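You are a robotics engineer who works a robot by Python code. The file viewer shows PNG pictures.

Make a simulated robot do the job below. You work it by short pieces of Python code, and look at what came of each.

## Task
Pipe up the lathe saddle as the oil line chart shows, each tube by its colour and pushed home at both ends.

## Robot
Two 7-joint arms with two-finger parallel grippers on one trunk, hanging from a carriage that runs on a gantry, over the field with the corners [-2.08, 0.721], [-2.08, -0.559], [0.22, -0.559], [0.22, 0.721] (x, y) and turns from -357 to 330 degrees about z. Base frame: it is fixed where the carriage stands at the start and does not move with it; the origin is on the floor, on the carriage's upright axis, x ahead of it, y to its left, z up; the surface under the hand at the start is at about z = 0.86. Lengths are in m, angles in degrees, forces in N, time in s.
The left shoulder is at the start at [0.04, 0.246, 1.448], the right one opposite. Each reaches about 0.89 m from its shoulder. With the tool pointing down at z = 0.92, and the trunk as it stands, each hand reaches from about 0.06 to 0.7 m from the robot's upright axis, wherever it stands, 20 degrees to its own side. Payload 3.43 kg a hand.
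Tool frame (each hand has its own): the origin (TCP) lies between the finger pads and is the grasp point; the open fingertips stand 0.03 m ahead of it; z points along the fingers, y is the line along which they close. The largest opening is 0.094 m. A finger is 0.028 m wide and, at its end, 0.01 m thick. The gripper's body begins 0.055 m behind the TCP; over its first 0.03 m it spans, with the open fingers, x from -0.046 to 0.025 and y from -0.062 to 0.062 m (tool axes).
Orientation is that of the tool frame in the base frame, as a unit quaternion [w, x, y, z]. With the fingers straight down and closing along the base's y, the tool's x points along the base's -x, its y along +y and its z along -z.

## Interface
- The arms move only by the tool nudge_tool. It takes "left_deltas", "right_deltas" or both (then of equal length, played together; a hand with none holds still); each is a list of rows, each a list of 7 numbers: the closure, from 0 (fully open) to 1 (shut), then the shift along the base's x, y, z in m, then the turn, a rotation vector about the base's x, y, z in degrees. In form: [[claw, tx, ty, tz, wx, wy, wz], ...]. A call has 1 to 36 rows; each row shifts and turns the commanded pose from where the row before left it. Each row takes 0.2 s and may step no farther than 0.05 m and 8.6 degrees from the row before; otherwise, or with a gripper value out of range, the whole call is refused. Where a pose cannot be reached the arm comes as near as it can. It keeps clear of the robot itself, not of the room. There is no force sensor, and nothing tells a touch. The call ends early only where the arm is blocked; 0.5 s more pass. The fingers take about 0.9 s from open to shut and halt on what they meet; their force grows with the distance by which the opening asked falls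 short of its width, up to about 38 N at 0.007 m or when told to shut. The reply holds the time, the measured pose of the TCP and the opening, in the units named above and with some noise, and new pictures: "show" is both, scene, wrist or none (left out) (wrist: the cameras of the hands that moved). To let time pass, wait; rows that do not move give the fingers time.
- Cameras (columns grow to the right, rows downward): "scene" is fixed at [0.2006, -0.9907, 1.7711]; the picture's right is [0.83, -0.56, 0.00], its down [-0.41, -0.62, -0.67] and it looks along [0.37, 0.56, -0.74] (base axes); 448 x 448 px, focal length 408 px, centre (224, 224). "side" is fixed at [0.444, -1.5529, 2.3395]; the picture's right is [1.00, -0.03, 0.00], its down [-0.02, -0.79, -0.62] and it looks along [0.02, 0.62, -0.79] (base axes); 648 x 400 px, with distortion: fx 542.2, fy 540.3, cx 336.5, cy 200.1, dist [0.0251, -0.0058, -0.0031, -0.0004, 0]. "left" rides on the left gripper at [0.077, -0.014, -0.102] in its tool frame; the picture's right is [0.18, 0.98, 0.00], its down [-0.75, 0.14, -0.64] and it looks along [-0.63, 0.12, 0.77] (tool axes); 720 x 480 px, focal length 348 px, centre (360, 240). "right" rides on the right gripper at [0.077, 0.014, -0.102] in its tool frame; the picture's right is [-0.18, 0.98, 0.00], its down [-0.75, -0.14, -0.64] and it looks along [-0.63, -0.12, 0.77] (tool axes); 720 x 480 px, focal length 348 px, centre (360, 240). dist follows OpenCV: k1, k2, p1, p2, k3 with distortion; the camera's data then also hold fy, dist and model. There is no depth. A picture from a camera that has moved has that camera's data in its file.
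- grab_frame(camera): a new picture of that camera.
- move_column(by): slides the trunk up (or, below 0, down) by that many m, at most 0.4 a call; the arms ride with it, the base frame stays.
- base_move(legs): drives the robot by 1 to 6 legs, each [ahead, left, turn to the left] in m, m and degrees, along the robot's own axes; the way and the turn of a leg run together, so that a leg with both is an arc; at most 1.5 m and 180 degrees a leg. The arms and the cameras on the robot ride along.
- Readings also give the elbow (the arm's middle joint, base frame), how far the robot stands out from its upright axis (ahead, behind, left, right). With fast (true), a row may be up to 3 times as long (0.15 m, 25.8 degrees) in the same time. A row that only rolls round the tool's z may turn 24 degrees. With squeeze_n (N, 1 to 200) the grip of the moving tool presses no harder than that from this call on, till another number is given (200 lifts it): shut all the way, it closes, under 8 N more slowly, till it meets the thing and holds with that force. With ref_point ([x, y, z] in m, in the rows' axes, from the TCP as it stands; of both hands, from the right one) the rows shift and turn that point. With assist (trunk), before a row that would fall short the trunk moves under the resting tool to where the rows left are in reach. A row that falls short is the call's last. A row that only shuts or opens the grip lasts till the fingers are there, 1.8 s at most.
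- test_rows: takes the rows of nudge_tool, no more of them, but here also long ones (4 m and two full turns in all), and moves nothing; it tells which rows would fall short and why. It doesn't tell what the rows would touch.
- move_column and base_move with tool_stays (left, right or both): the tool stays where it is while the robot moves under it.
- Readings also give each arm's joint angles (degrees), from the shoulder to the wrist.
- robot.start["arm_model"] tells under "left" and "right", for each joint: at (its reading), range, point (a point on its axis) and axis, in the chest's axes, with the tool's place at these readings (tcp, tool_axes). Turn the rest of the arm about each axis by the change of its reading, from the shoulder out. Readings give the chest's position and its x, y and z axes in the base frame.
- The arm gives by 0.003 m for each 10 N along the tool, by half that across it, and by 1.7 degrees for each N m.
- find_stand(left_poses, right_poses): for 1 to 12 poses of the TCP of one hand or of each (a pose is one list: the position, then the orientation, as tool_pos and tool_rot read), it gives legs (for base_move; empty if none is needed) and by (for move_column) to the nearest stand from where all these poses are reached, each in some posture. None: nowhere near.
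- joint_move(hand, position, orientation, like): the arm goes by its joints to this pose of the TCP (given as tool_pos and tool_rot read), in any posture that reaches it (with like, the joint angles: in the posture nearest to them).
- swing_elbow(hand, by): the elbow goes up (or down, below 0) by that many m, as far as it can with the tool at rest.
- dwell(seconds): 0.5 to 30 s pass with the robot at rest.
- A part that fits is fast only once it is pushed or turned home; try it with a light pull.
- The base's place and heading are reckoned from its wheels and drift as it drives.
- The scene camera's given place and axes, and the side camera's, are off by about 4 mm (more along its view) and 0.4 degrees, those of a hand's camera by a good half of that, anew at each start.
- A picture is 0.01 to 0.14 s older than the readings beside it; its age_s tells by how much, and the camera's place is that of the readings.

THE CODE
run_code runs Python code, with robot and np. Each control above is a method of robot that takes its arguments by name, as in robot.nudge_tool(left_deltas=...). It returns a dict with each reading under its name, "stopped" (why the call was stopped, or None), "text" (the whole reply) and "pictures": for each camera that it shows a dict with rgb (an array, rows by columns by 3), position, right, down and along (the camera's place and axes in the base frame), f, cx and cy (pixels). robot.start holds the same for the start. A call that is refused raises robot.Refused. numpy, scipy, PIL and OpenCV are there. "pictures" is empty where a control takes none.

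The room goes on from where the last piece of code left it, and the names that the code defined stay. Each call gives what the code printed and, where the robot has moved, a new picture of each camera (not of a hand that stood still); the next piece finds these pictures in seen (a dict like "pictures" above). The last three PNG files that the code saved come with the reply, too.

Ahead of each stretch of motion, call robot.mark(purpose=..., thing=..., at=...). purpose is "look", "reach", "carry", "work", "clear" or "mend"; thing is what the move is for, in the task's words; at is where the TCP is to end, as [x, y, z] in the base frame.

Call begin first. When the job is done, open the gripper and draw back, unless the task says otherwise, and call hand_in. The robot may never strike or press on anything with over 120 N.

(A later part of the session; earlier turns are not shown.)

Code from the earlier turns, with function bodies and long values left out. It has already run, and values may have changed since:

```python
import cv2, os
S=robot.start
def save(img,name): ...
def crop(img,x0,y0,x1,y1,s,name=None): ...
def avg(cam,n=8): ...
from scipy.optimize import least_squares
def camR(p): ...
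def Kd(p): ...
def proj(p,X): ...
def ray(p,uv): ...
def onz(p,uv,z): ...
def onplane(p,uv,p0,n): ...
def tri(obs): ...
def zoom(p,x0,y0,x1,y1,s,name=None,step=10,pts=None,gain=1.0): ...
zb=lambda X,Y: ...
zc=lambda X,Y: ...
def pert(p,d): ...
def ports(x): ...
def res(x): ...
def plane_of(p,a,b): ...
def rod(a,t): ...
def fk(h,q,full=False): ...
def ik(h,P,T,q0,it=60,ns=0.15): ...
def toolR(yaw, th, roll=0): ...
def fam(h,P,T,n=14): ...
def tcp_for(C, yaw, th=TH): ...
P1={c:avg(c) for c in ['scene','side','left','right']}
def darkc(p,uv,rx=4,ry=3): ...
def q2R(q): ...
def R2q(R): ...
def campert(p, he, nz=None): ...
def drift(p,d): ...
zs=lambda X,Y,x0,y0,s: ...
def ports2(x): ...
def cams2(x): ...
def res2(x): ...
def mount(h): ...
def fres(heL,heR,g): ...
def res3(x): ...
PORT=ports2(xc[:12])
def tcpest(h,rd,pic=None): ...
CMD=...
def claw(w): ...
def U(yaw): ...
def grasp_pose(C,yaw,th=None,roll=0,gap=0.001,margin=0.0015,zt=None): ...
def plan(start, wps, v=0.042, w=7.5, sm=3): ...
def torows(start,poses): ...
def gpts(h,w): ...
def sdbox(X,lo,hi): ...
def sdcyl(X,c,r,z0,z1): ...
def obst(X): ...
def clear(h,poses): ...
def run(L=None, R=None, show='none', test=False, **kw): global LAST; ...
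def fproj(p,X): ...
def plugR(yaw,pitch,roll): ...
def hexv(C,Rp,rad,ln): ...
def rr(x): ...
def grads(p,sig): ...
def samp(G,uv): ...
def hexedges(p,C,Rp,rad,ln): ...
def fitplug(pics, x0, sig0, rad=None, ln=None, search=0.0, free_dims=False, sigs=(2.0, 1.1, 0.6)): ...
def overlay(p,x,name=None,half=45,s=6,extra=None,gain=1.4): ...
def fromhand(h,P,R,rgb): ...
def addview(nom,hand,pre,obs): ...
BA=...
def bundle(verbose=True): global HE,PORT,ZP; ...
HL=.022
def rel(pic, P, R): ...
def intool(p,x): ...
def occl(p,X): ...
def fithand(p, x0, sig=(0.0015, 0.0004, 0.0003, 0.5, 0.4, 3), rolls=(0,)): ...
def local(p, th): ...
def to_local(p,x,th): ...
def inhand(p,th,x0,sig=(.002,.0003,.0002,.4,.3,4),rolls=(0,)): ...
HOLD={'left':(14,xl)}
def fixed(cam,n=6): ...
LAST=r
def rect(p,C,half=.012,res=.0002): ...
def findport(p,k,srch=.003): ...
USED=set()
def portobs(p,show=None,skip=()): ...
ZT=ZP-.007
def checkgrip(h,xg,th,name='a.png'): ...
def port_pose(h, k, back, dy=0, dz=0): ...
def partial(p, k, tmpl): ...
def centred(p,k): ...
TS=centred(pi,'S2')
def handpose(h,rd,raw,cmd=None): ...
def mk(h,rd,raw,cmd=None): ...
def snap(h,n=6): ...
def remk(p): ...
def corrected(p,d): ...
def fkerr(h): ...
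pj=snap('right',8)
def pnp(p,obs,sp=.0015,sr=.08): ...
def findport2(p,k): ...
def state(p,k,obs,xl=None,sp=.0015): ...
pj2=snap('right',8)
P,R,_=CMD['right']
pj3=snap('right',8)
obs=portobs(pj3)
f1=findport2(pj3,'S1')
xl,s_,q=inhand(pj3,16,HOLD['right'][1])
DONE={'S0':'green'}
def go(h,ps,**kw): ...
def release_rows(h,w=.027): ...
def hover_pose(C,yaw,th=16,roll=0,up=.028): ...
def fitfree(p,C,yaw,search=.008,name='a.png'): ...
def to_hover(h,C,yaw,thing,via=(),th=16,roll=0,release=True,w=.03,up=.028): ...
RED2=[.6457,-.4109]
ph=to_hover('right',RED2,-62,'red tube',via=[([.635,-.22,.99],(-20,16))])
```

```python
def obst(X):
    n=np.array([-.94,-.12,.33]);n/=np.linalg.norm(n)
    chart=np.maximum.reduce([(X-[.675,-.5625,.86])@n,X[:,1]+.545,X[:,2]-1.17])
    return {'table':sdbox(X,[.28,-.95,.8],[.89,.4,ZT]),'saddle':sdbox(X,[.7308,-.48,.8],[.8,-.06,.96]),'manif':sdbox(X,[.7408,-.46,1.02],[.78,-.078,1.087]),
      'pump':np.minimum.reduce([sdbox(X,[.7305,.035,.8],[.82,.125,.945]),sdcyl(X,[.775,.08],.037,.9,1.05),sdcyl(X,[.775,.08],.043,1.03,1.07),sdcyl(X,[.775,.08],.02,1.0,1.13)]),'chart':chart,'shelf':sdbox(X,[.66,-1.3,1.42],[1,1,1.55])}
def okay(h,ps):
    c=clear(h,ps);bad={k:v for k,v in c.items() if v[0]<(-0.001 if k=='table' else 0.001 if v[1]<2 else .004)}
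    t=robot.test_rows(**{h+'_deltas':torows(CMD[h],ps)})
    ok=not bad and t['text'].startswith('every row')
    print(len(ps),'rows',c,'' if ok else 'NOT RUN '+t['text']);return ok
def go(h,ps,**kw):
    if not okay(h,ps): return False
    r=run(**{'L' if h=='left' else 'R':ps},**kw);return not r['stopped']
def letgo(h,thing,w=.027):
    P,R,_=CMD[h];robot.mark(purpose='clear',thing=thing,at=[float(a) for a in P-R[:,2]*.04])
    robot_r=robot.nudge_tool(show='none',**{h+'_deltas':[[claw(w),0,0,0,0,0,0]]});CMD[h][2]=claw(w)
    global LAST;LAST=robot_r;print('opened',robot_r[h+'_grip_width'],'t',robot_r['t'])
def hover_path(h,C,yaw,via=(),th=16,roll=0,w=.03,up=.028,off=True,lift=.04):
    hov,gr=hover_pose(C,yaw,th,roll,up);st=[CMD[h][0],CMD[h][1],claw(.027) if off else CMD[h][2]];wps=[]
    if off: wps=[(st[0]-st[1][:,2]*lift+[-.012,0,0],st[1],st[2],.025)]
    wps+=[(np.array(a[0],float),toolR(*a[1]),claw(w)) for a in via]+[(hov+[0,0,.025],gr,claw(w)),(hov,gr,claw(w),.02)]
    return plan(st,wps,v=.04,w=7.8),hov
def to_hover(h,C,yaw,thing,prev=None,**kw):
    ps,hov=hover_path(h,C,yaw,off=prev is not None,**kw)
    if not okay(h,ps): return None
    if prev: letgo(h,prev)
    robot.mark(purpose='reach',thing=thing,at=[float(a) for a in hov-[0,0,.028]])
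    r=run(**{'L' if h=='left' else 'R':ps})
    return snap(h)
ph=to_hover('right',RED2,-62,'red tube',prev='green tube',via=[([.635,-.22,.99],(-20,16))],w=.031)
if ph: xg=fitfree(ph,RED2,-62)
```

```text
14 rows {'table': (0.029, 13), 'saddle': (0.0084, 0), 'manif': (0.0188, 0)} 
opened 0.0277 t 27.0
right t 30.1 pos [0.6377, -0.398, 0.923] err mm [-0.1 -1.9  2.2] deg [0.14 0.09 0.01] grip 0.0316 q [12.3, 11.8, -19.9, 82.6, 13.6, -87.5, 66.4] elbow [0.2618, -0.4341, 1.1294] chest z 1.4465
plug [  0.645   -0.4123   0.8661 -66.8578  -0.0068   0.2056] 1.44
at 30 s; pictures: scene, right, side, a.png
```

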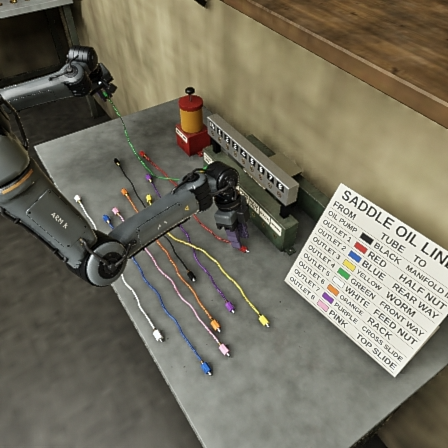

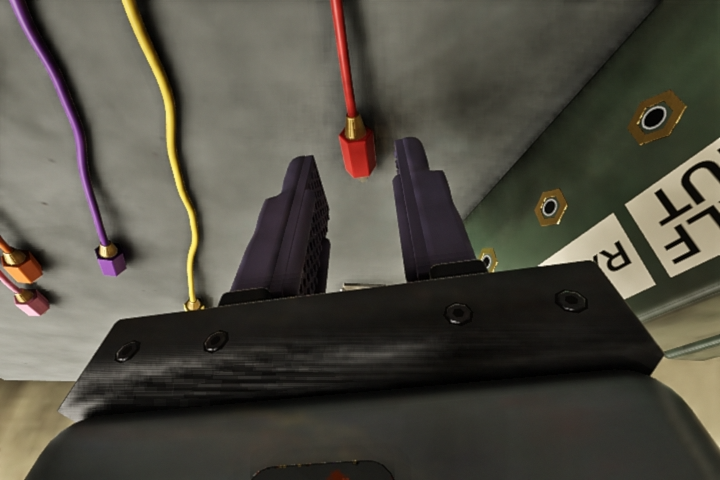

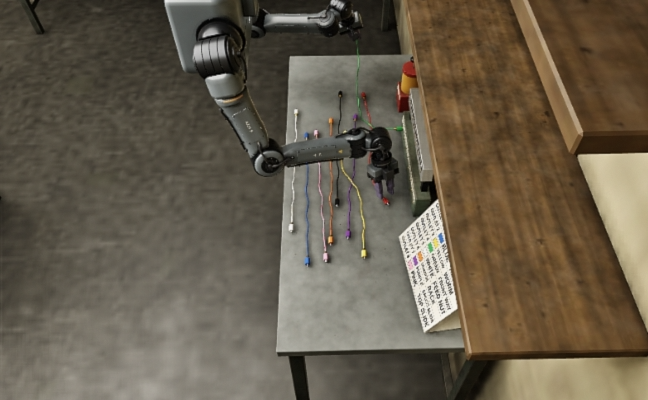

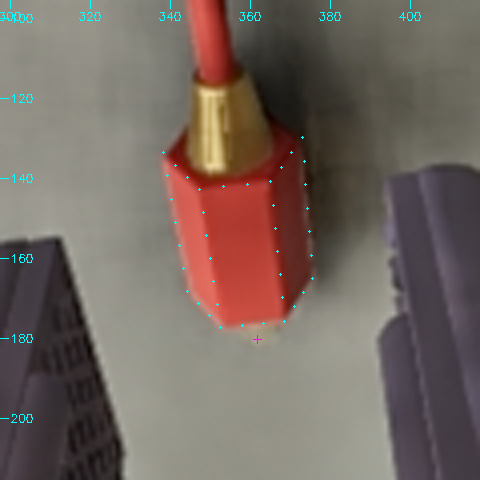

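```python
def pick(h,ph,xg,th=16,roll=0,w=None,gap=.0008,margin=.003,name='b.png'):
    g,gr=grasp_pose(xg[:3],xg[3],th,roll=roll,gap=gap,margin=margin);g,gr=rel(ph,g,gr);cw=CMD[h][2] if w is None else claw(w)
    ps=plan(CMD[h],[(g+[0,0,.014],gr,cw),(g,gr,cw)],v=0.011,sm=2)+[(g,gr,1.0)]
    if not go(h,ps): return None
    p=checkgrip(h,xg,th,name);w=LAST[h+'_grip_width']
    return p if .0115<w<.0155 else None
def carry_path(h,k,via=(),lift=.04,back=.021,v=.038,w=7.6,first=(0,0)):
    P,R,_=CMD[h];pp,pR=port_pose(h,k,back);pp=pp+[0,0,.0005]
    wps=[(P+[first[0],first[1],lift],R,1,.022)]+[(np.array(a[0],float),toolR(*a[1]),1) for a in via]+[(pp+[-.016,0,.004],pR,1),(pp,pR,1,.012)]
    return plan(CMD[h],wps,v=v,w=w),pp
def portobs2(p,k=None):
    obs={}
    for n in PORT:
        if n in USED or n==k: continue
        C=PORT[n];ring=C+np.array([[0,np.cos(a),np.sin(a)] for a in np.arange(8)*np.pi/4])*.002
        if (C-p['position'])@camR(p)[2]<.03 or occl(p,ring).any(): continue
        f=findport2(p,n)
        if f and f['ok'] and f['score']>.9: obs[n]=(f['uv'],.25);print('%s(%.1f,%.1f)'%(n,f['dy']*1e3,f['dz']*1e3),end=' ')
    print();return obs
def look(h,k,sp=.0007,name='a.png',part=True):
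    p=snap(h,8);obs=portobs2(p,k);th,x0=HOLD[h]
    if part:
        try:
            dy,dz,c,im,vis=partial(p,k,TS if k[0]!='M' else TM);print('target port (%.1f,%.1f) c%.2f'%(dy*1e3,dz*1e3,c))
            if c<.45 and max(abs(dy),abs(dz))<.0027: obs[k]=(fproj(p,PORT[k]+[0,dy,dz])[0],.6)
        except Exception as e: print('target hidden',e)
    xl,s_,q=inhand(p,th,x0);print('in hand',(xl[:6]*[1000,1000,1000,1,1,1]).round(2),round(s_,2))
    p['obs']=obs;p['xl']=xl;p['st']=state(p,k,obs,xl,sp)
    if name: overlay(q,xl,name,half=45,s=5,gain=1.8,extra=[(toolR(0,th)@p['R'].T@(PORT[k]-p['P']))])
    return p
def carry(h,k,thing,**kw):
    ps,pp=carry_path(h,k,**kw)
    if not okay(h,ps): return None
    robot.mark(purpose='carry',thing=thing,at=[float(a) for a in pp])
    r=run(**{'L' if h=='left' else 'R':ps})
    return look(h,k)
TM=centred(remk(mk('left',{'left_tool_pos':[0.6547,-0.1962,1.1198],'left_tool_rot':[0,0,1,0],'left_joint angles':S['left_joint angles'],'chest position':[.1233,-.1305,1.4482],'left_grip_width':.094},P1['left'])),'M2')
pk=pick('right',ph,xg)
if pk: pi=carry('right','S5','red tube',via=[([.645,-.36,.945],(-25,16))])
```

```text
5 rows {'table': (-0.0002, 4), 'saddle': (0.0306, 4)} 
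right t 31.9 pos [0.64, -0.4002, 0.8925] err mm [ 0.3 -1.4  1. ] deg [ 0.23 -0.01 -0.06] grip 0.0145 q [13.7, 10.2, -20.1, 75.8, 15.6, -83.8, 69.2] elbow [0.2699, -0.4265, 1.1284] chest z 1.4465
before closing [ 14.12  -0.56 -26.19   0.05   0.15   0.2 ]
in hand [ 12.84   0.19 -26.22   0.01   0.05   1.93] 1.56 margin mm 2.1 axis above low corner 6.5
14 rows {'table': (0.0059, 0), 'saddle': (0.0237, 13), 'manif': (0.0345, 13)} 
right t 35.2 pos [0.6865, -0.344, 0.9243] err mm [ 1.1 -0.4 -1.1] deg [ 0.   -0.03 -0.06] grip 0.0144 q [15.3, 5.9, -7.5, 77.4, -23.0, -75.0, 30.0] elbow [0.2802, -0.4088, 1.1261] chest z 1.4474
S2(0.8,-0.3) S3(0.7,-0.4) S4(0.6,-0.4) S7(0.4,-0.6) 
target port (0.6,-0.4) c0.36
in hand [ 13.65   0.11 -26.18  -0.19   0.23  -0.53] 1.32
S5 hex front - port mm [-20.08  -0.86  -0.26] axis [ 1.    -0.005  0.002] hand-cmd [ 0.1 -0.7 -0.8] sd [0.17 0.23 0.21]
at 35 s; pictures: scene, right, side, b.png, a.png
```

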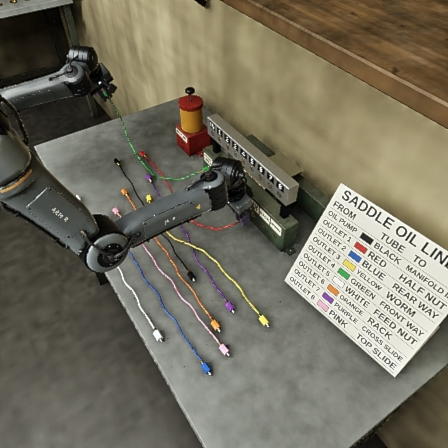

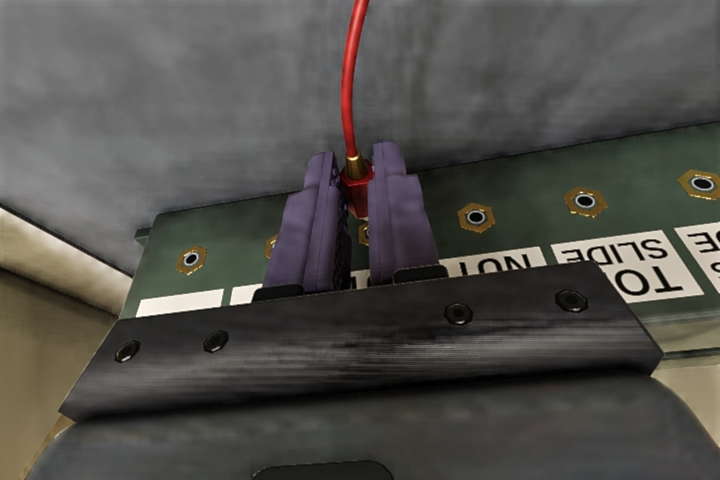

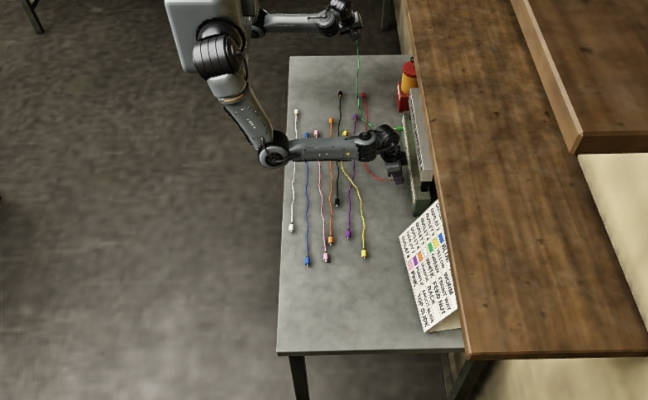

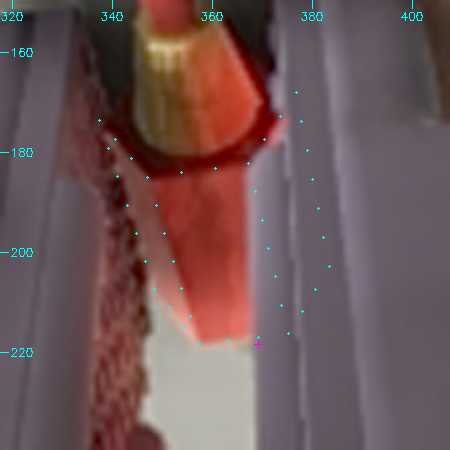

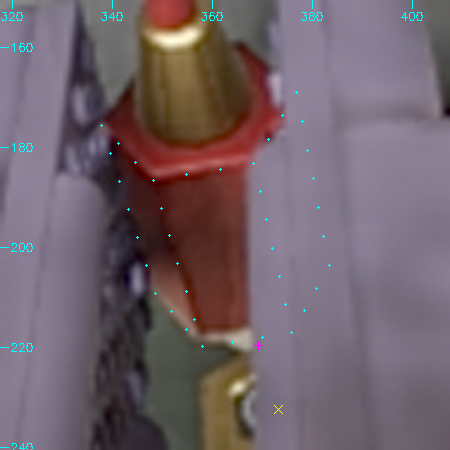

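```python
for p in (ph,pk):
    o=portobs2(p);d,sd=pnp(p,o,.0005) if o else (np.zeros(6),np.zeros(6));print((d[:3]*1000).round(2),(sd[:3]*1000).round(2),((p['P']-p['cmd'][0])*1000).round(1))
def push(h,k,thing,p,over=.005,dz=0,dy=0):
    e,ax,_=p['st'];P,R,_=CMD[h];tip=e+ax*.005
    base=P+[0,-tip[1]+dy,-tip[2]+dz];D=-e[0]
    ds=[d for d in (D-.017,D-.013) if d>.002]+[D-.010,D-.007,D-.004,D-.001,D+.002,D+over,D+over]
    ps=[(base+[d,0,0],R,1) for d in ds]
    robot.mark(purpose='work',thing=thing,at=[float(a) for a in base+[D+.001,0,0]])
    r=run(**{'L' if h=='left' else 'R':ps});print('fk err',fkerr(h))
    return look(h,k,sp=.002,name=None,part=False)
def pull(h,k,p,by=.0023):
    P,R,_=CMD[h];defl=p['cmd'][0][0]-p['st'][2][0];d=defl+by
    r=run(**{'L' if h=='left' else 'R':[(P-[d*.55,0,0],R,1),(P-[d,0,0],R,1)]});print('fk err',fkerr(h))
    return look(h,k,sp=.002,name=None,part=False)
def insert(h,k,thing,p,**kw):
    a=push(h,k,thing,p,**kw);ims=[a];ok=False
    if a['st'][0][0]>-.0008:
        b=pull(h,k,a);ims.append(b);ok=abs(b['st'][0][0]-a['st'][0][0])<.0011
    x0=325 if h=='right' else 327
    save(np.hstack([zoom(p_,x0,150,x0+70,245,4,gain=1.7,step=20) for p_ in ims]),'a.png')
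    if ok: USED.add(k);DONE[k]=thing
    print('HOME' if ok else 'NOT CONFIRMED');return ok,ims
ok,ims=insert('right','S5','red tube',pi,dz=.0002)
```

```text
S5(-0.6,0.4) S6(-0.7,0.4) 
[ 0.07  0.45 -0.36] [0.3  0.22 0.27] [-0.1 -0.9  1. ]

[0. 0. 0.] [0. 0. 0.] [ 0.3 -0.4  0.8]
right t 37.0 pos [0.705, -0.3433, 0.9257] err mm [-5.5 -0.5 -0.2] deg [-0.    0.55 -0.06] grip 0.0144 q [19.6, 5.4, -7.9, 71.9, -22.4, -74.2, 29.2] elbow [0.3069, -0.4041, 1.1401] chest z 1.4472
fk err (array([-3.2, -0.2, -0.1]), array([ 0.05,  0.56, -0.09]))
S3(0.1,0.4) S4(0.1,0.4) S6(0.3,0.4) S7(0.4,0.4) 
in hand [ 12.33  -0.15 -26.16  -0.1    0.14  -0.49] 1.26
S5 hex front - port mm [-0.96 -0.15  0.47] axis [ 1.    -0.002 -0.008] hand-cmd [-4.3 -0.6 -0.3] sd [0.17 0.24 0.19]
NOT CONFIRMED
at 37 s; pictures: scene, right, side, a.png
```

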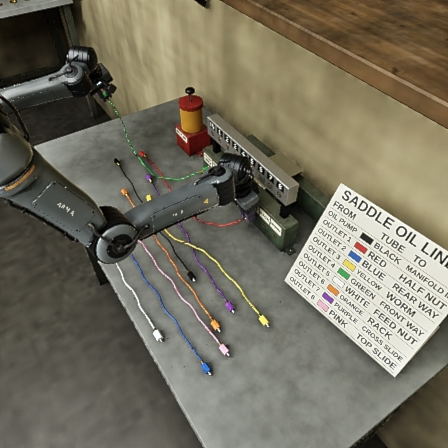

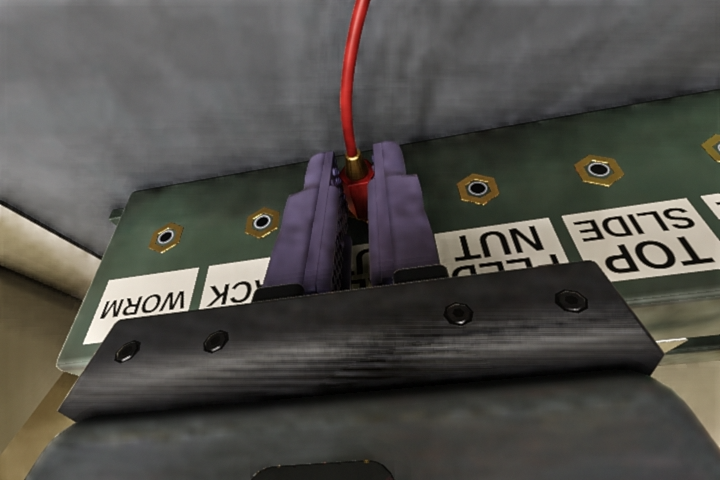

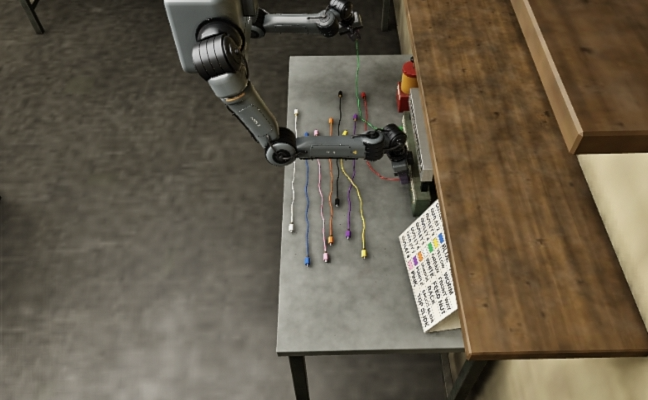

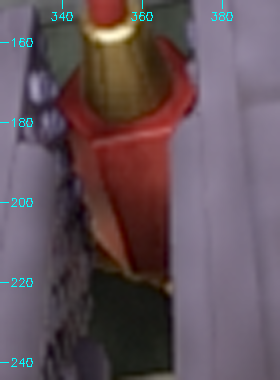

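```python
def slip(a,b):
    h=a['hand'];x0,x1=(342,367) if h=='right' else (353,378);y0,y1=(150,190) if h=='right' else (153,194)
    f=lambda p:cv2.resize(np.sqrt(p['rgb'][y0-10:y1+10,x0-5:x1+5].clip(0)).astype(np.float32),None,fx=5,fy=5,interpolation=cv2.INTER_CUBIC)
    A=f(a)[50:-50,25:-25];m=cv2.matchTemplate(f(b),A,cv2.TM_CCOEFF_NORMED);iy,ix=np.unravel_index(m.argmax(),m.shape)
    return (ix-25)/5,(iy-50)/5,float(m.max())
def look(h,k,sp=.0007,name='a.png',part=True,ref=None):
    p=snap(h,8);obs=portobs2(p,k);th,x0=HOLD[h]
    if part:
        try:
            dy,dz,c,im,vis=partial(p,k,TS if k[0]!='M' else TM);print('target port (%.1f,%.1f) c%.2f'%(dy*1e3,dz*1e3,c))
            if c<.45 and max(abs(dy),abs(dz))<.0027: obs[k]=(fproj(p,PORT[k]+[0,dy,dz])[0],.6)
        except Exception as e: print('target hidden',e)
    if ref is None:
        xl,s_,q=inhand(p,th,x0);print('in hand',(xl[:6]*[1000,1000,1000,1,1,1]).round(2),round(s_,2))
        if abs(xl[0]-x0[0])<.0013: xl=(xl+x0)/2
        HOLD[h]=(th,xl)
        if name: overlay(q,xl,name,half=45,s=5,gain=1.8,extra=[(toolR(0,th)@p['R'].T@(PORT[k]-p['P']))])
    else:
        s=slip(ref,p);print('slip px',s);xl=x0.copy();xl[0]+=s[1]*.00062
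    p['obs']=obs;p['xl']=xl;p['st']=state(p,k,obs,xl,sp)
    return p
def push(h,k,thing,p,over=.005,dz=0,dy=0):
    e,ax,_=p['st'];P,R,_=CMD[h];tip=e+ax*.005
    base=P+[0,-tip[1]+dy,-tip[2]+dz];D=-e[0]
    ds=[d for d in (D-.017,D-.013) if d>.002]+[D-.010,D-.007,D-.004,D-.001,D+.002,D+over,D+over]
    ps=[(base+[d,0,0],R,1) for d in ds]
    robot.mark(purpose='work',thing=thing,at=[float(a) for a in base+[D+.001,0,0]])
    r=run(**{'L' if h=='left' else 'R':ps});print('fk err',fkerr(h))
    return look(h,k,sp=.002,name=None,part=False,ref=p)
def pull(h,k,p,ref,by=.0023):
    P,R,_=CMD[h];defl=p['cmd'][0][0]-p['st'][2][0];d=defl+by
    r=run(**{'L' if h=='left' else 'R':[(P-[d*.55,0,0],R,1),(P-[d,0,0],R,1)]});print('fk err',fkerr(h))
    return look(h,k,sp=.002,name=None,part=False,ref=ref)
def strip(ims,h,name='a.png'):
    x0=325 if h=='right' else 327
    save(np.hstack([zoom(p_,x0,150,x0+70,245,4,gain=1.7,step=20) for p_ in ims]),name)
def insert(h,k,thing,p,**kw):
    a=push(h,k,thing,p,**kw);ims=[p,a];ok=False
    if a['st'][0][0]>-.0011:
        b=pull(h,k,a,p);ims.append(b);ok=abs(b['st'][0][0]-a['st'][0][0])<.0011
    strip(ims,h)
    if ok: USED.add(k);DONE[k]=thing
    print('HOME' if ok else 'NOT CONFIRMED');return ok,ims
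a=ims[0];print('slip',slip(pi,a));HOLD['right']=(16,(HOLD['right'][1]+pi['xl'])/2);a['st']=state(a,'S5',a['obs'],None,.002)
b=pull('right','S5',a,pi);strip([pi,a,b,pj3],'right')
```

```text
slip (np.float64(-0.2), np.float64(0.0), 0.8769459128379822)
S5 hex front - port mm [-0.04  0.15  0.42] axis [ 1.    -0.002 -0.008] hand-cmd [-4.3 -0.6 -0.3] sd [0.17 0.24 0.19]
right t 37.8 pos [0.7048, -0.3433, 0.9255] err mm [ 0.9 -0.5 -0.4] deg [ 0.13  0.21 -0.16] grip 0.0144 q [19.0, 5.6, -8.0, 72.7, -22.3, -73.7, 29.3] elbow [0.301, -0.405, 1.1405] chest z 1.4483
fk err (array([ 2.1, -0.3,  1.2]), array([ 0.17, -0.07, -0.08]))
S3(0.3,0.9) S4(0.2,0.9) S6(0.1,0.8) S7(-0.0,0.7) 
slip px (np.float64(-0.4), np.float64(0.0), 0.8790572285652161)
S5 hex front - port mm [-0.04  0.16  0.38] axis [ 1.    -0.002  0.001] hand-cmd [ 2.1 -0.6 -0.6] sd [0.17 0.24 0.19]
at 38 s; pictures: scene, side, a.png
```

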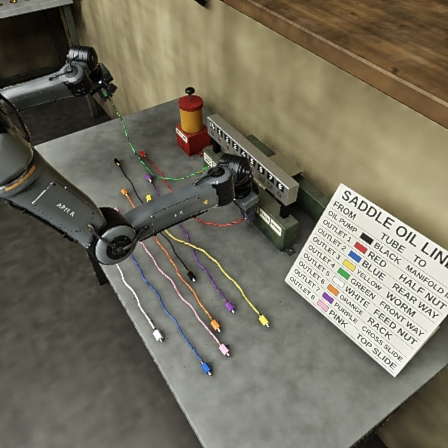

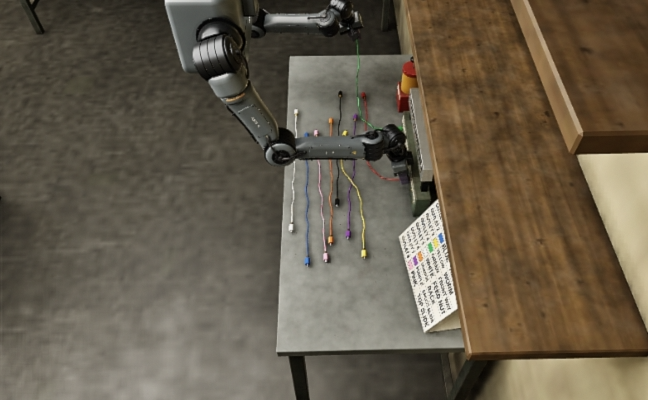

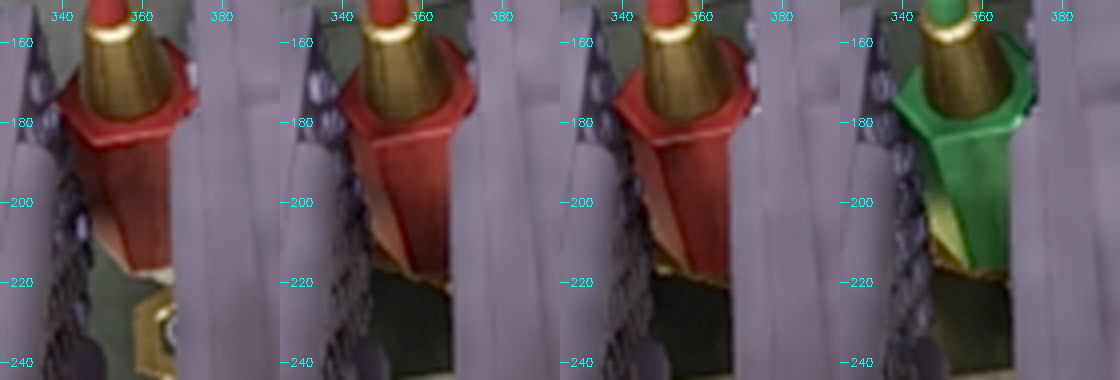

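```python
USED.add('S5');DONE['S5']='red tube'
C=BA['pts']['yellow2']
ph=to_hover('right',C,-90,'yellow tube',prev='red tube',via=[([.62,-.45,.985],(-40,16))],w=.031)
if ph: xg=fitfree(ph,C,-90)
```

```text
17 rows {'table': (0.029, 16), 'saddle': (0.0086, 0), 'manif': (0.0192, 0)} 
opened 0.0273 t 38.6
right t 42.5 pos [0.5587, -0.6105, 0.9217] err mm [ 0.9 -2.3  0.9] deg [0.31 0.09 0.07] grip 0.0314 q [2.4, 15.7, 9.2, 86.0, 11.1, -88.3, 68.9] elbow [0.2032, -0.4741, 1.1248] chest z 1.4484
plug [  0.558   -0.6242   0.8662 -91.0154   0.0956  -0.1026] 1.79
at 42 s; pictures: scene, right, side, a.png
```

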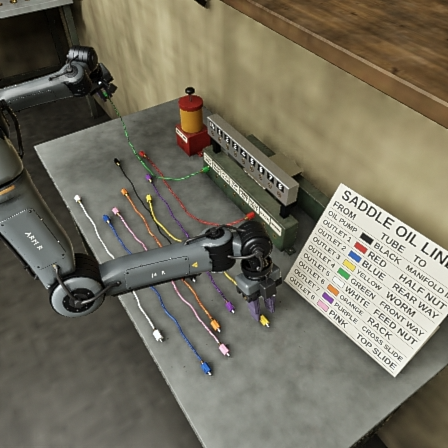

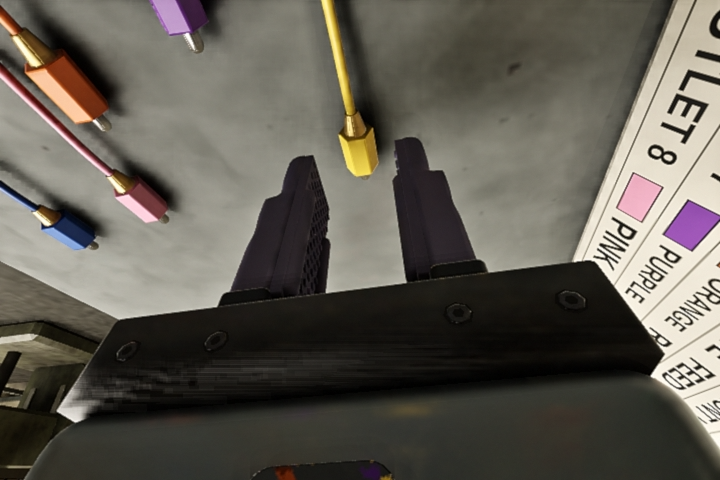

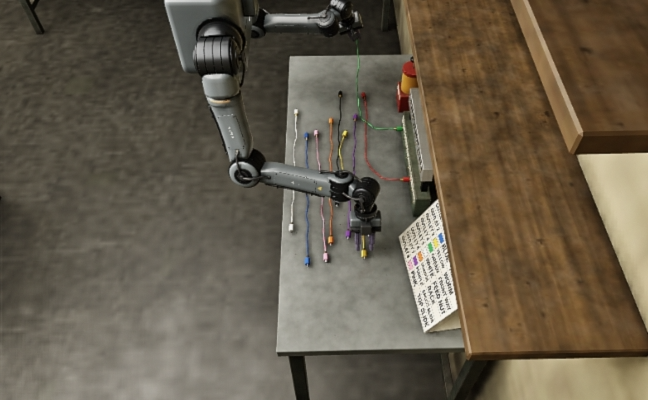

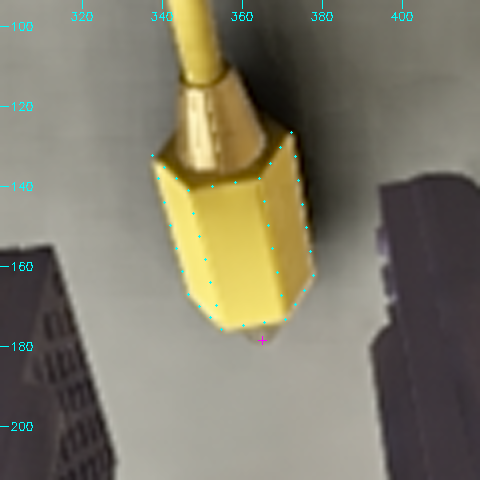

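```python
def job(h,ph,xg,k,thing,th=16,pk_kw={},**kw):
    global pk,pi,ims
    pk=pick(h,ph,xg,th,name=None,**pk_kw)
    if not pk: print('grip doubtful');return
    pi=carry(h,k,thing,**kw)
    if not pi: return
    e,ax,_=pi['st'];os.replace('a.png','b.png')
    if abs(e[1])<.0025 and abs(e[2])<.0025 and abs(e[0]+.021)<.003 and len(pi['obs'])>=1:
        ok,ims=insert(h,k,thing,pi);os.remove('b.png')
    else: print('check alignment')
job('right',ph,xg,'S7','yellow tube',via=[([.615,-.535,.975],(-55,16))])
```

```text
5 rows {'table': (0.0, 3)} 
right t 44.2 pos [0.5579, -0.6098, 0.8933] err mm [ 0.1 -0.2  1.5] deg [ 0.06 -0.18 -0.27] grip 0.0146 q [3.3, 15.1, 8.5, 80.7, 12.0, -83.8, 69.9] elbow [0.2151, -0.4729, 1.1223] chest z 1.4484
before closing [ 14.31  -0.47 -27.49   0.24   0.21  -0.25]
in hand [ 14.98  -0.08 -27.47  -0.2    0.33  -0.16] 1.59 margin mm 4.3 axis above low corner 5.2
18 rows {'table': (0.0058, 0), 'saddle': (0.0256, 17), 'manif': (0.0356, 17), 'chart': (0.0345, 11)} 
right t 48.2 pos [0.6832, -0.4448, 0.9257] err mm [-0.3 -1.3 -1.1] deg [0.07 0.16 0.08] grip 0.0146 q [15.2, 8.1, 7.1, 75.7, -31.5, -74.2, 23.1] elbow [0.2818, -0.4296, 1.1329] chest z 1.4478
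S4(0.2,-0.1) S6(-0.1,-0.3) 
target port (0.0,-0.2) c0.27
in hand [ 14.12  -0.47 -27.39  -0.29   0.37  -2.09] 1.59
S7 hex front - port mm [-21.04  -1.02  -0.42] axis [ 1.     0.001 -0.002] hand-cmd [ 0.5 -0.8 -0.9] sd [0.28 0.24 0.27]
right t 50.2 pos [0.7059, -0.4448, 0.9252] err mm [-3.7 -2.4 -2. ] deg [0.05 0.72 0.2 ] grip 0.0146 q [19.7, 8.6, 5.4, 69.8, -30.0, -73.2, 22.4] elbow [0.3071, -0.4319, 1.1462] chest z 1.4474
fk err (array([-2.8, -0.6, -1.1]), array([0.11, 0.66, 0.15]))
S6(-0.1,0.5) 
slip px (np.float64(-0.2), np.float64(0.2), 0.8277989625930786)
S7 hex front - port mm [ 0.92 -0.16 -0.84] axis [ 1.     0.002 -0.012] hand-cmd [-3.5 -1.  -1.5] sd [1.48 0.51 1.29]
right t 50.8 pos [0.7057, -0.4447, 0.9249] err mm [ 1.9 -2.3 -2.3] deg [ 0.08  0.16 -0.03] grip 0.0146 q [19.1, 8.7, 5.3, 70.5, -29.8, -72.8, 22.5] elbow [0.3014, -0.4316, 1.143] chest z 1.4471
fk err (array([ 1.4, -0.9, -1.8]), array([0.06, 0.19, 0.04]))
S6(-0.1,-0.6) 
slip px (np.float64(-0.2), np.float64(0.4), 0.7568032145500183)
S7 hex front - port mm [ 0.77 -0.24 -0.61] axis [ 1.     0.    -0.003] hand-cmd [ 1.8 -1.  -1.5] sd [1.49 0.51 1.28]
HOME
at 51 s; pictures: scene, right, side, a.png
```

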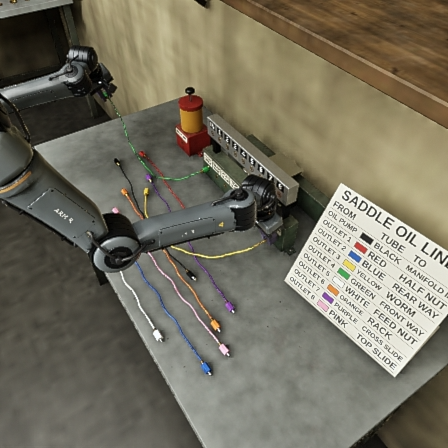

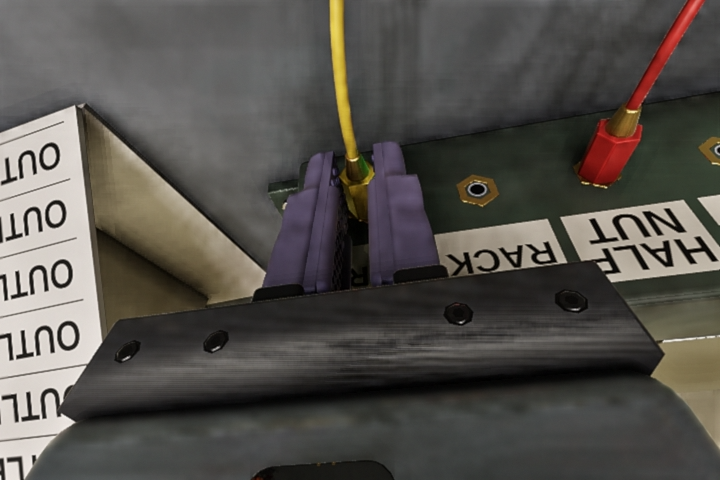

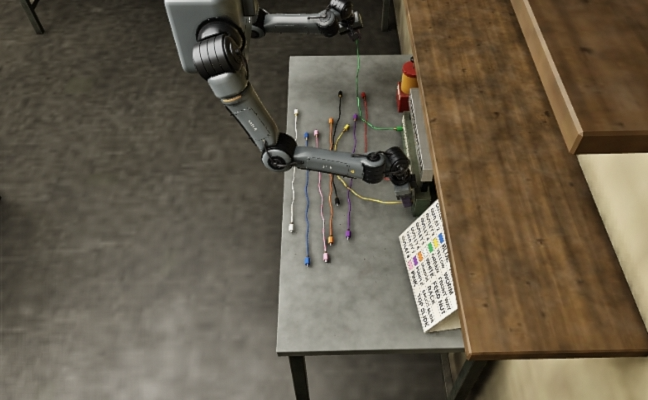

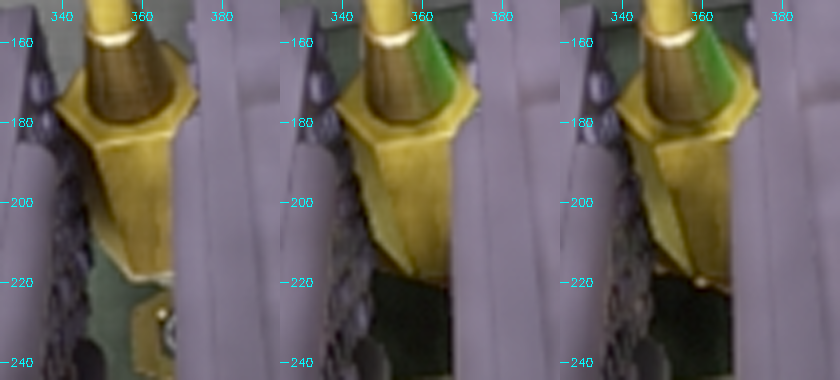

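```python
C=BA['pts']['orange2']
ph=to_hover('right',C,-91,'orange tube',prev='yellow tube',via=[([.58,-.49,.985],(-45,16))],w=.031)
if ph: xg=fitfree(ph,C,-91)
```

```text
17 rows {'table': (0.029, 16), 'saddle': (0.0088, 0), 'manif': (0.0183, 0), 'chart': (0.039, 2)} 
opened 0.0275 t 52.0
right t 55.9 pos [0.4529, -0.5533, 0.9193] err mm [ 0.2 -0.4 -1.5] deg [ 0.07 -0.15 -0.04] grip 0.031 q [-17.6, 14.5, 7.2, 106.7, 8.6, -89.8, 80.0] elbow [0.093, -0.4645, 1.127] chest z 1.4472
plug [  0.4523  -0.5694   0.8661 -91.6392   0.0065  -0.0877] 1.68
at 56 s; pictures: scene, right, side, a.png
```

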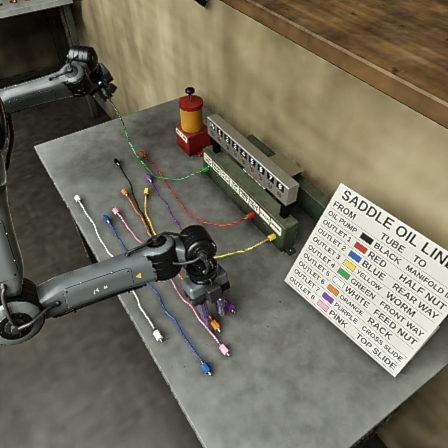

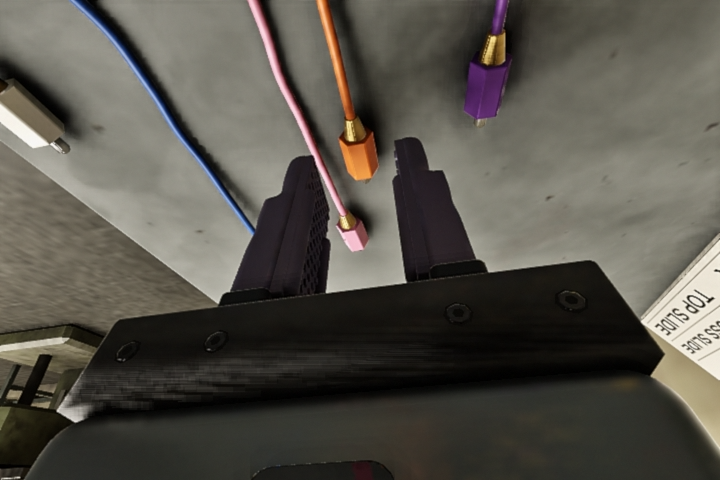

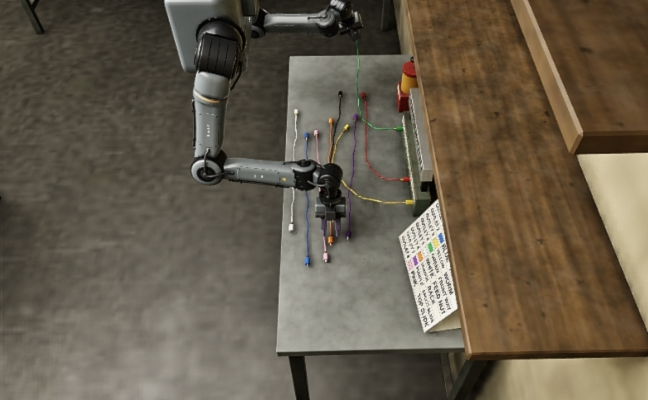

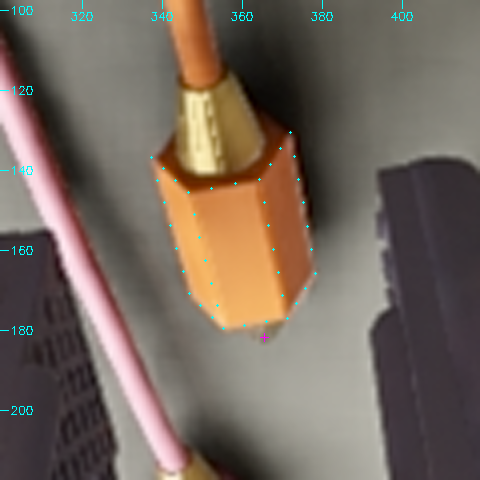

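```python
def side_of(p,xg,uvs):
    Rp=plugR(xg[3],0,0);o=np.array([(onz(p,uv,ZP-.004)-xg[:3])@Rp*1000 for uv in uvs]);print(o[:,:2].round(1).tolist());return o
o=side_of(ph,xg,[(298,110),(304,126),(312,146),(322,169)])
def pick(h,ph,xg,th=16,roll=0,w=None,gap=.0008,margin=.003,name='b.png',lat=0):
    g,gr=grasp_pose(xg[:3],xg[3],th,roll=roll,gap=gap,margin=margin);g,gr=rel(ph,g,gr);cw=CMD[h][2] if w is None else claw(w);g=g+U(xg[3]+90)*lat
    ps=plan(CMD[h],[(g+[0,0,.018],gr,cw),(g,gr,cw)],v=0.011 if w is None else .008,sm=2)+[(g,gr,1.0)]
    if not go(h,ps): return None
    p=checkgrip(h,xg,th,name);w=LAST[h+'_grip_width']
    return p if .0115<w<.0155 else None
if np.abs(o[:,1]).min()>22:
    job('right',ph,xg,'S6','orange tube',pk_kw=dict(w=.023,lat=.001),via=[([.54,-.485,.985],(-55,16)),([.625,-.415,.965],(-15,16))])
```

```text
[[-25.5, -22.3], [-16.9, -22.2], [-5.0, -21.9], [10.7, -21.1]]
at 56 s; pictures: none, as the robot has not moved
```

```python
job('right',ph,xg,'S6','orange tube',pk_kw=dict(w=.022,lat=.001),via=[([.54,-.485,.985],(-55,16)),([.625,-.415,.965],(-15,16))])
```

```text
6 rows {'table': (0.0021, 4)} 
right t 57.8 pos [0.4535, -0.5558, 0.8947] err mm [-0.1 -0.5  0.8] deg [-0.01 -0.29  0.13] grip 0.0145 q [-16.7, 14.1, 6.6, 102.0, 9.0, -85.9, 80.3] elbow [0.0972, -0.4625, 1.1274] chest z 1.4472
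before closing [ 13.58  -1.49 -27.85  -0.04  -0.01  -0.36]
in hand [ 13.92   0.09 -27.82  -0.1    0.02  -1.34] 1.89 margin mm 3.2 axis above low corner 4.9
18 rows {'table': (0.008, 0), 'saddle': (0.0247, 17), 'manif': (0.0349, 17)} 
right t 61.9 pos [0.685, -0.3937, 0.9263] err mm [ 0.6 -0.1 -0.7] deg [-0.15 -0.23  0.04] grip 0.0145 q [14.7, 7.7, -1.0, 77.6, -29.1, -74.1, 29.0] elbow [0.2825, -0.4253, 1.1308] chest z 1.4472
S3(0.6,-0.7) S4(0.4,-0.6) 
target port (0.4,-0.2) c0.38
in hand [ 14.54   0.13 -27.82  -0.05   0.12  -0.74] 1.58
S6 hex front - port mm [-20.32   0.55  -0.02] axis [1.    0.002 0.005] hand-cmd [ 0.3  0.6 -0.6] sd [0.32 0.28 0.29]
right t 63.8 pos [0.7043, -0.3952, 0.9272] err mm [-5.4 -1.1  0.2] deg [0.19 0.46 0.09] grip 0.0145 q [19.2, 7.6, -1.4, 71.7, -28.4, -73.3, 28.0] elbow [0.3055, -0.4192, 1.1411] chest z 1.4475
fk err (array([-3. ,  0.3, -0.1]), array([0.09, 0.46, 0.17]))
S4(-0.4,1.2) 
slip px (np.float64(0.0), np.float64(-0.8), 0.8659572005271912)
S6 hex front - port mm [-0.68 -0.26 -0.5 ] axis [ 1.     0.004 -0.008] hand-cmd [-4.6  0.2 -0.8] sd [1.35 0.98 1.17]
right t 64.5 pos [0.704, -0.395, 0.9269] err mm [ 1.2 -0.9 -0.1] deg [ 0.1  -0.12 -0.04] grip 0.0145 q [18.4, 7.8, -1.6, 72.7, -28.0, -72.8, 28.2] elbow [0.2996, -0.4189, 1.138] chest z 1.4483
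fk err (array([ 1.9, -0. ,  0.4]), array([ 0.11, -0.2 , -0.1 ]))
S4(0.2,0.7) 
slip px (np.float64(-0.2), np.float64(-0.8), 0.8469317555427551)
S6 hex front - port mm [-1.3  -0.72  0.27] axis [1.    0.001 0.004] hand-cmd [ 1.4 -0.2 -0.3] sd [1.36 0.98 1.15]
HOME
at 64 s; pictures: scene, right, side, a.png
```

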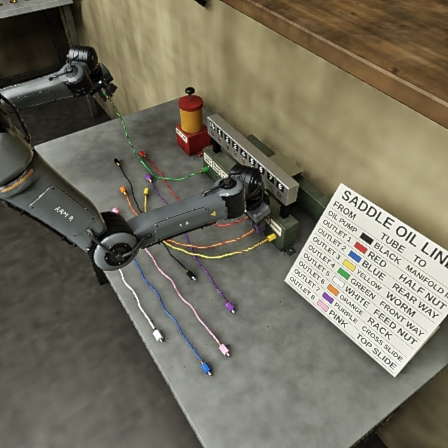

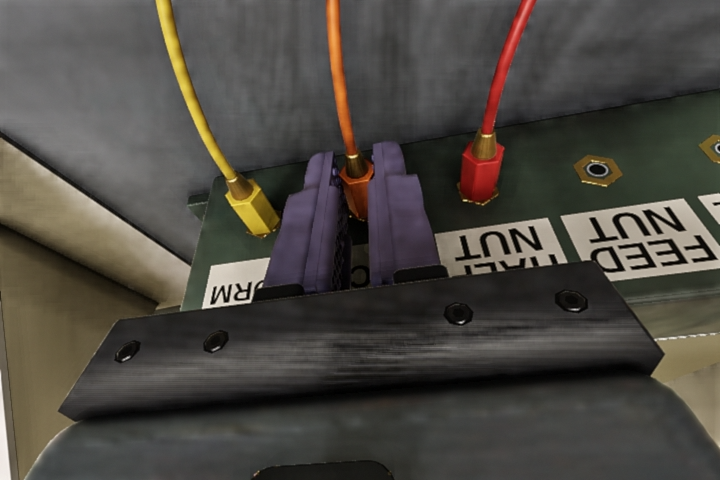

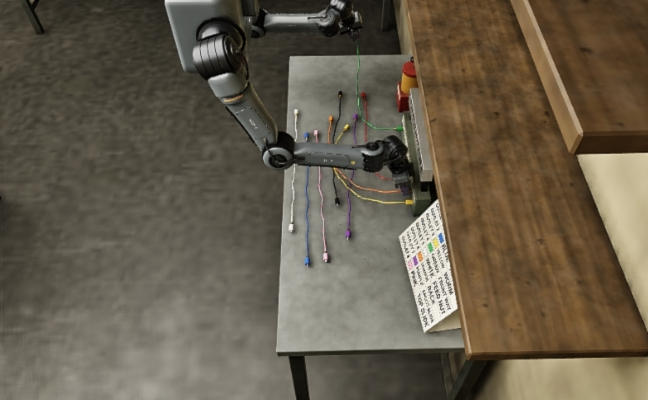

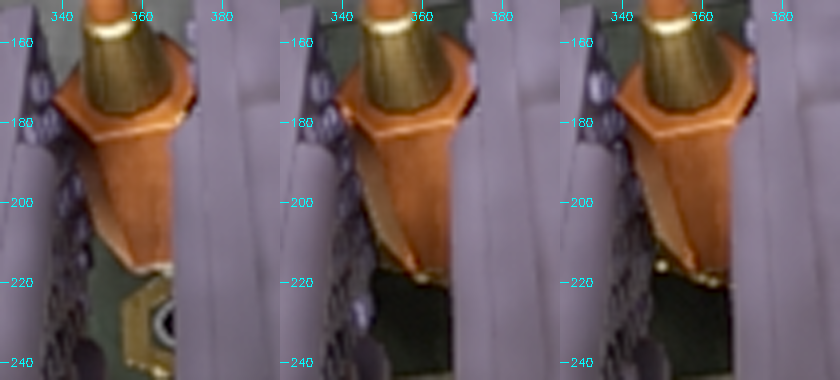

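```python
sc_,sd_=fixed('scene'),fixed('side')
a=zoom(sc_,100,110,220,230,6,gain=1.3);b=zoom(sd_,310,60,420,180,6,gain=1.3)
save(np.hstack([a,b]),'a.png')
```

```text
at 64 s; pictures: a.png
```

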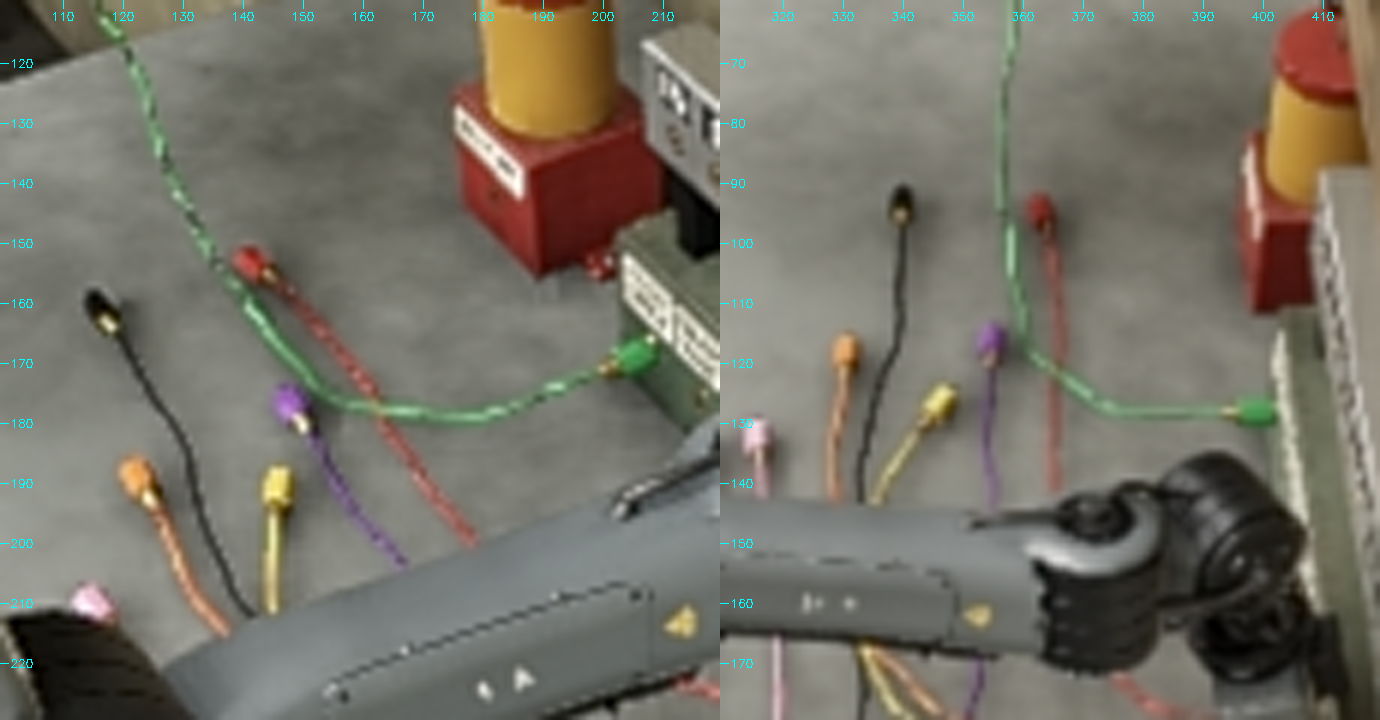

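```python
C=BA['pts']['purple']
ps,hov=hover_path('right',C,83,via=[([.615,-.24,1.0],(30,16)),([.565,-.07,.985],(70,16))],w=.027)
tl=np.array([.62,.345,1.045]);psL=plan(CMD['left'],[(tl,toolR(88,22,-20),1)],v=0.009)
if okay('right',ps) and okay('left',psL):
    letgo('right','orange tube')
    robot.mark(purpose='reach',thing='purple tube',at=[float(a) for a in hov-[0,0,.028]])
    r=run(L=psL,R=ps);ph=snap('right');xg=fitfree(ph,C,83)
```

```text
17 rows {'table': (0.029, 16), 'saddle': (0.0096, 0), 'manif': (0.0193, 0)} 
9 rows {} 
opened 0.0275 t 65.3
left t 71.1 pos [0.621, 0.3456, 1.0446] err mm [ 1.   0.6 -0.4] deg [-0.03  0.07 -0.08] grip 0.0143 q [6.7, 16.8, 2.2, 99.2, 48.1, -84.1, 41.8] elbow [0.2321, 0.2151, 1.1285] chest z 1.4472
right t 71.1 pos [0.556, -0.0091, 0.9208] err mm [-0.2 -0.4  0. ] deg [-0.11  0.12 -0.19] grip 0.0275 q [54.0, -1.4, -87.0, 61.2, -58.2, -24.8, 56.4] elbow [0.4377, -0.3395, 1.2492] chest z 1.4472
plug [ 0.558   0.0081  0.8661 85.9364  0.0282 -0.2256] 1.36
at 71 s; pictures: scene, right, left, side, a.png
```

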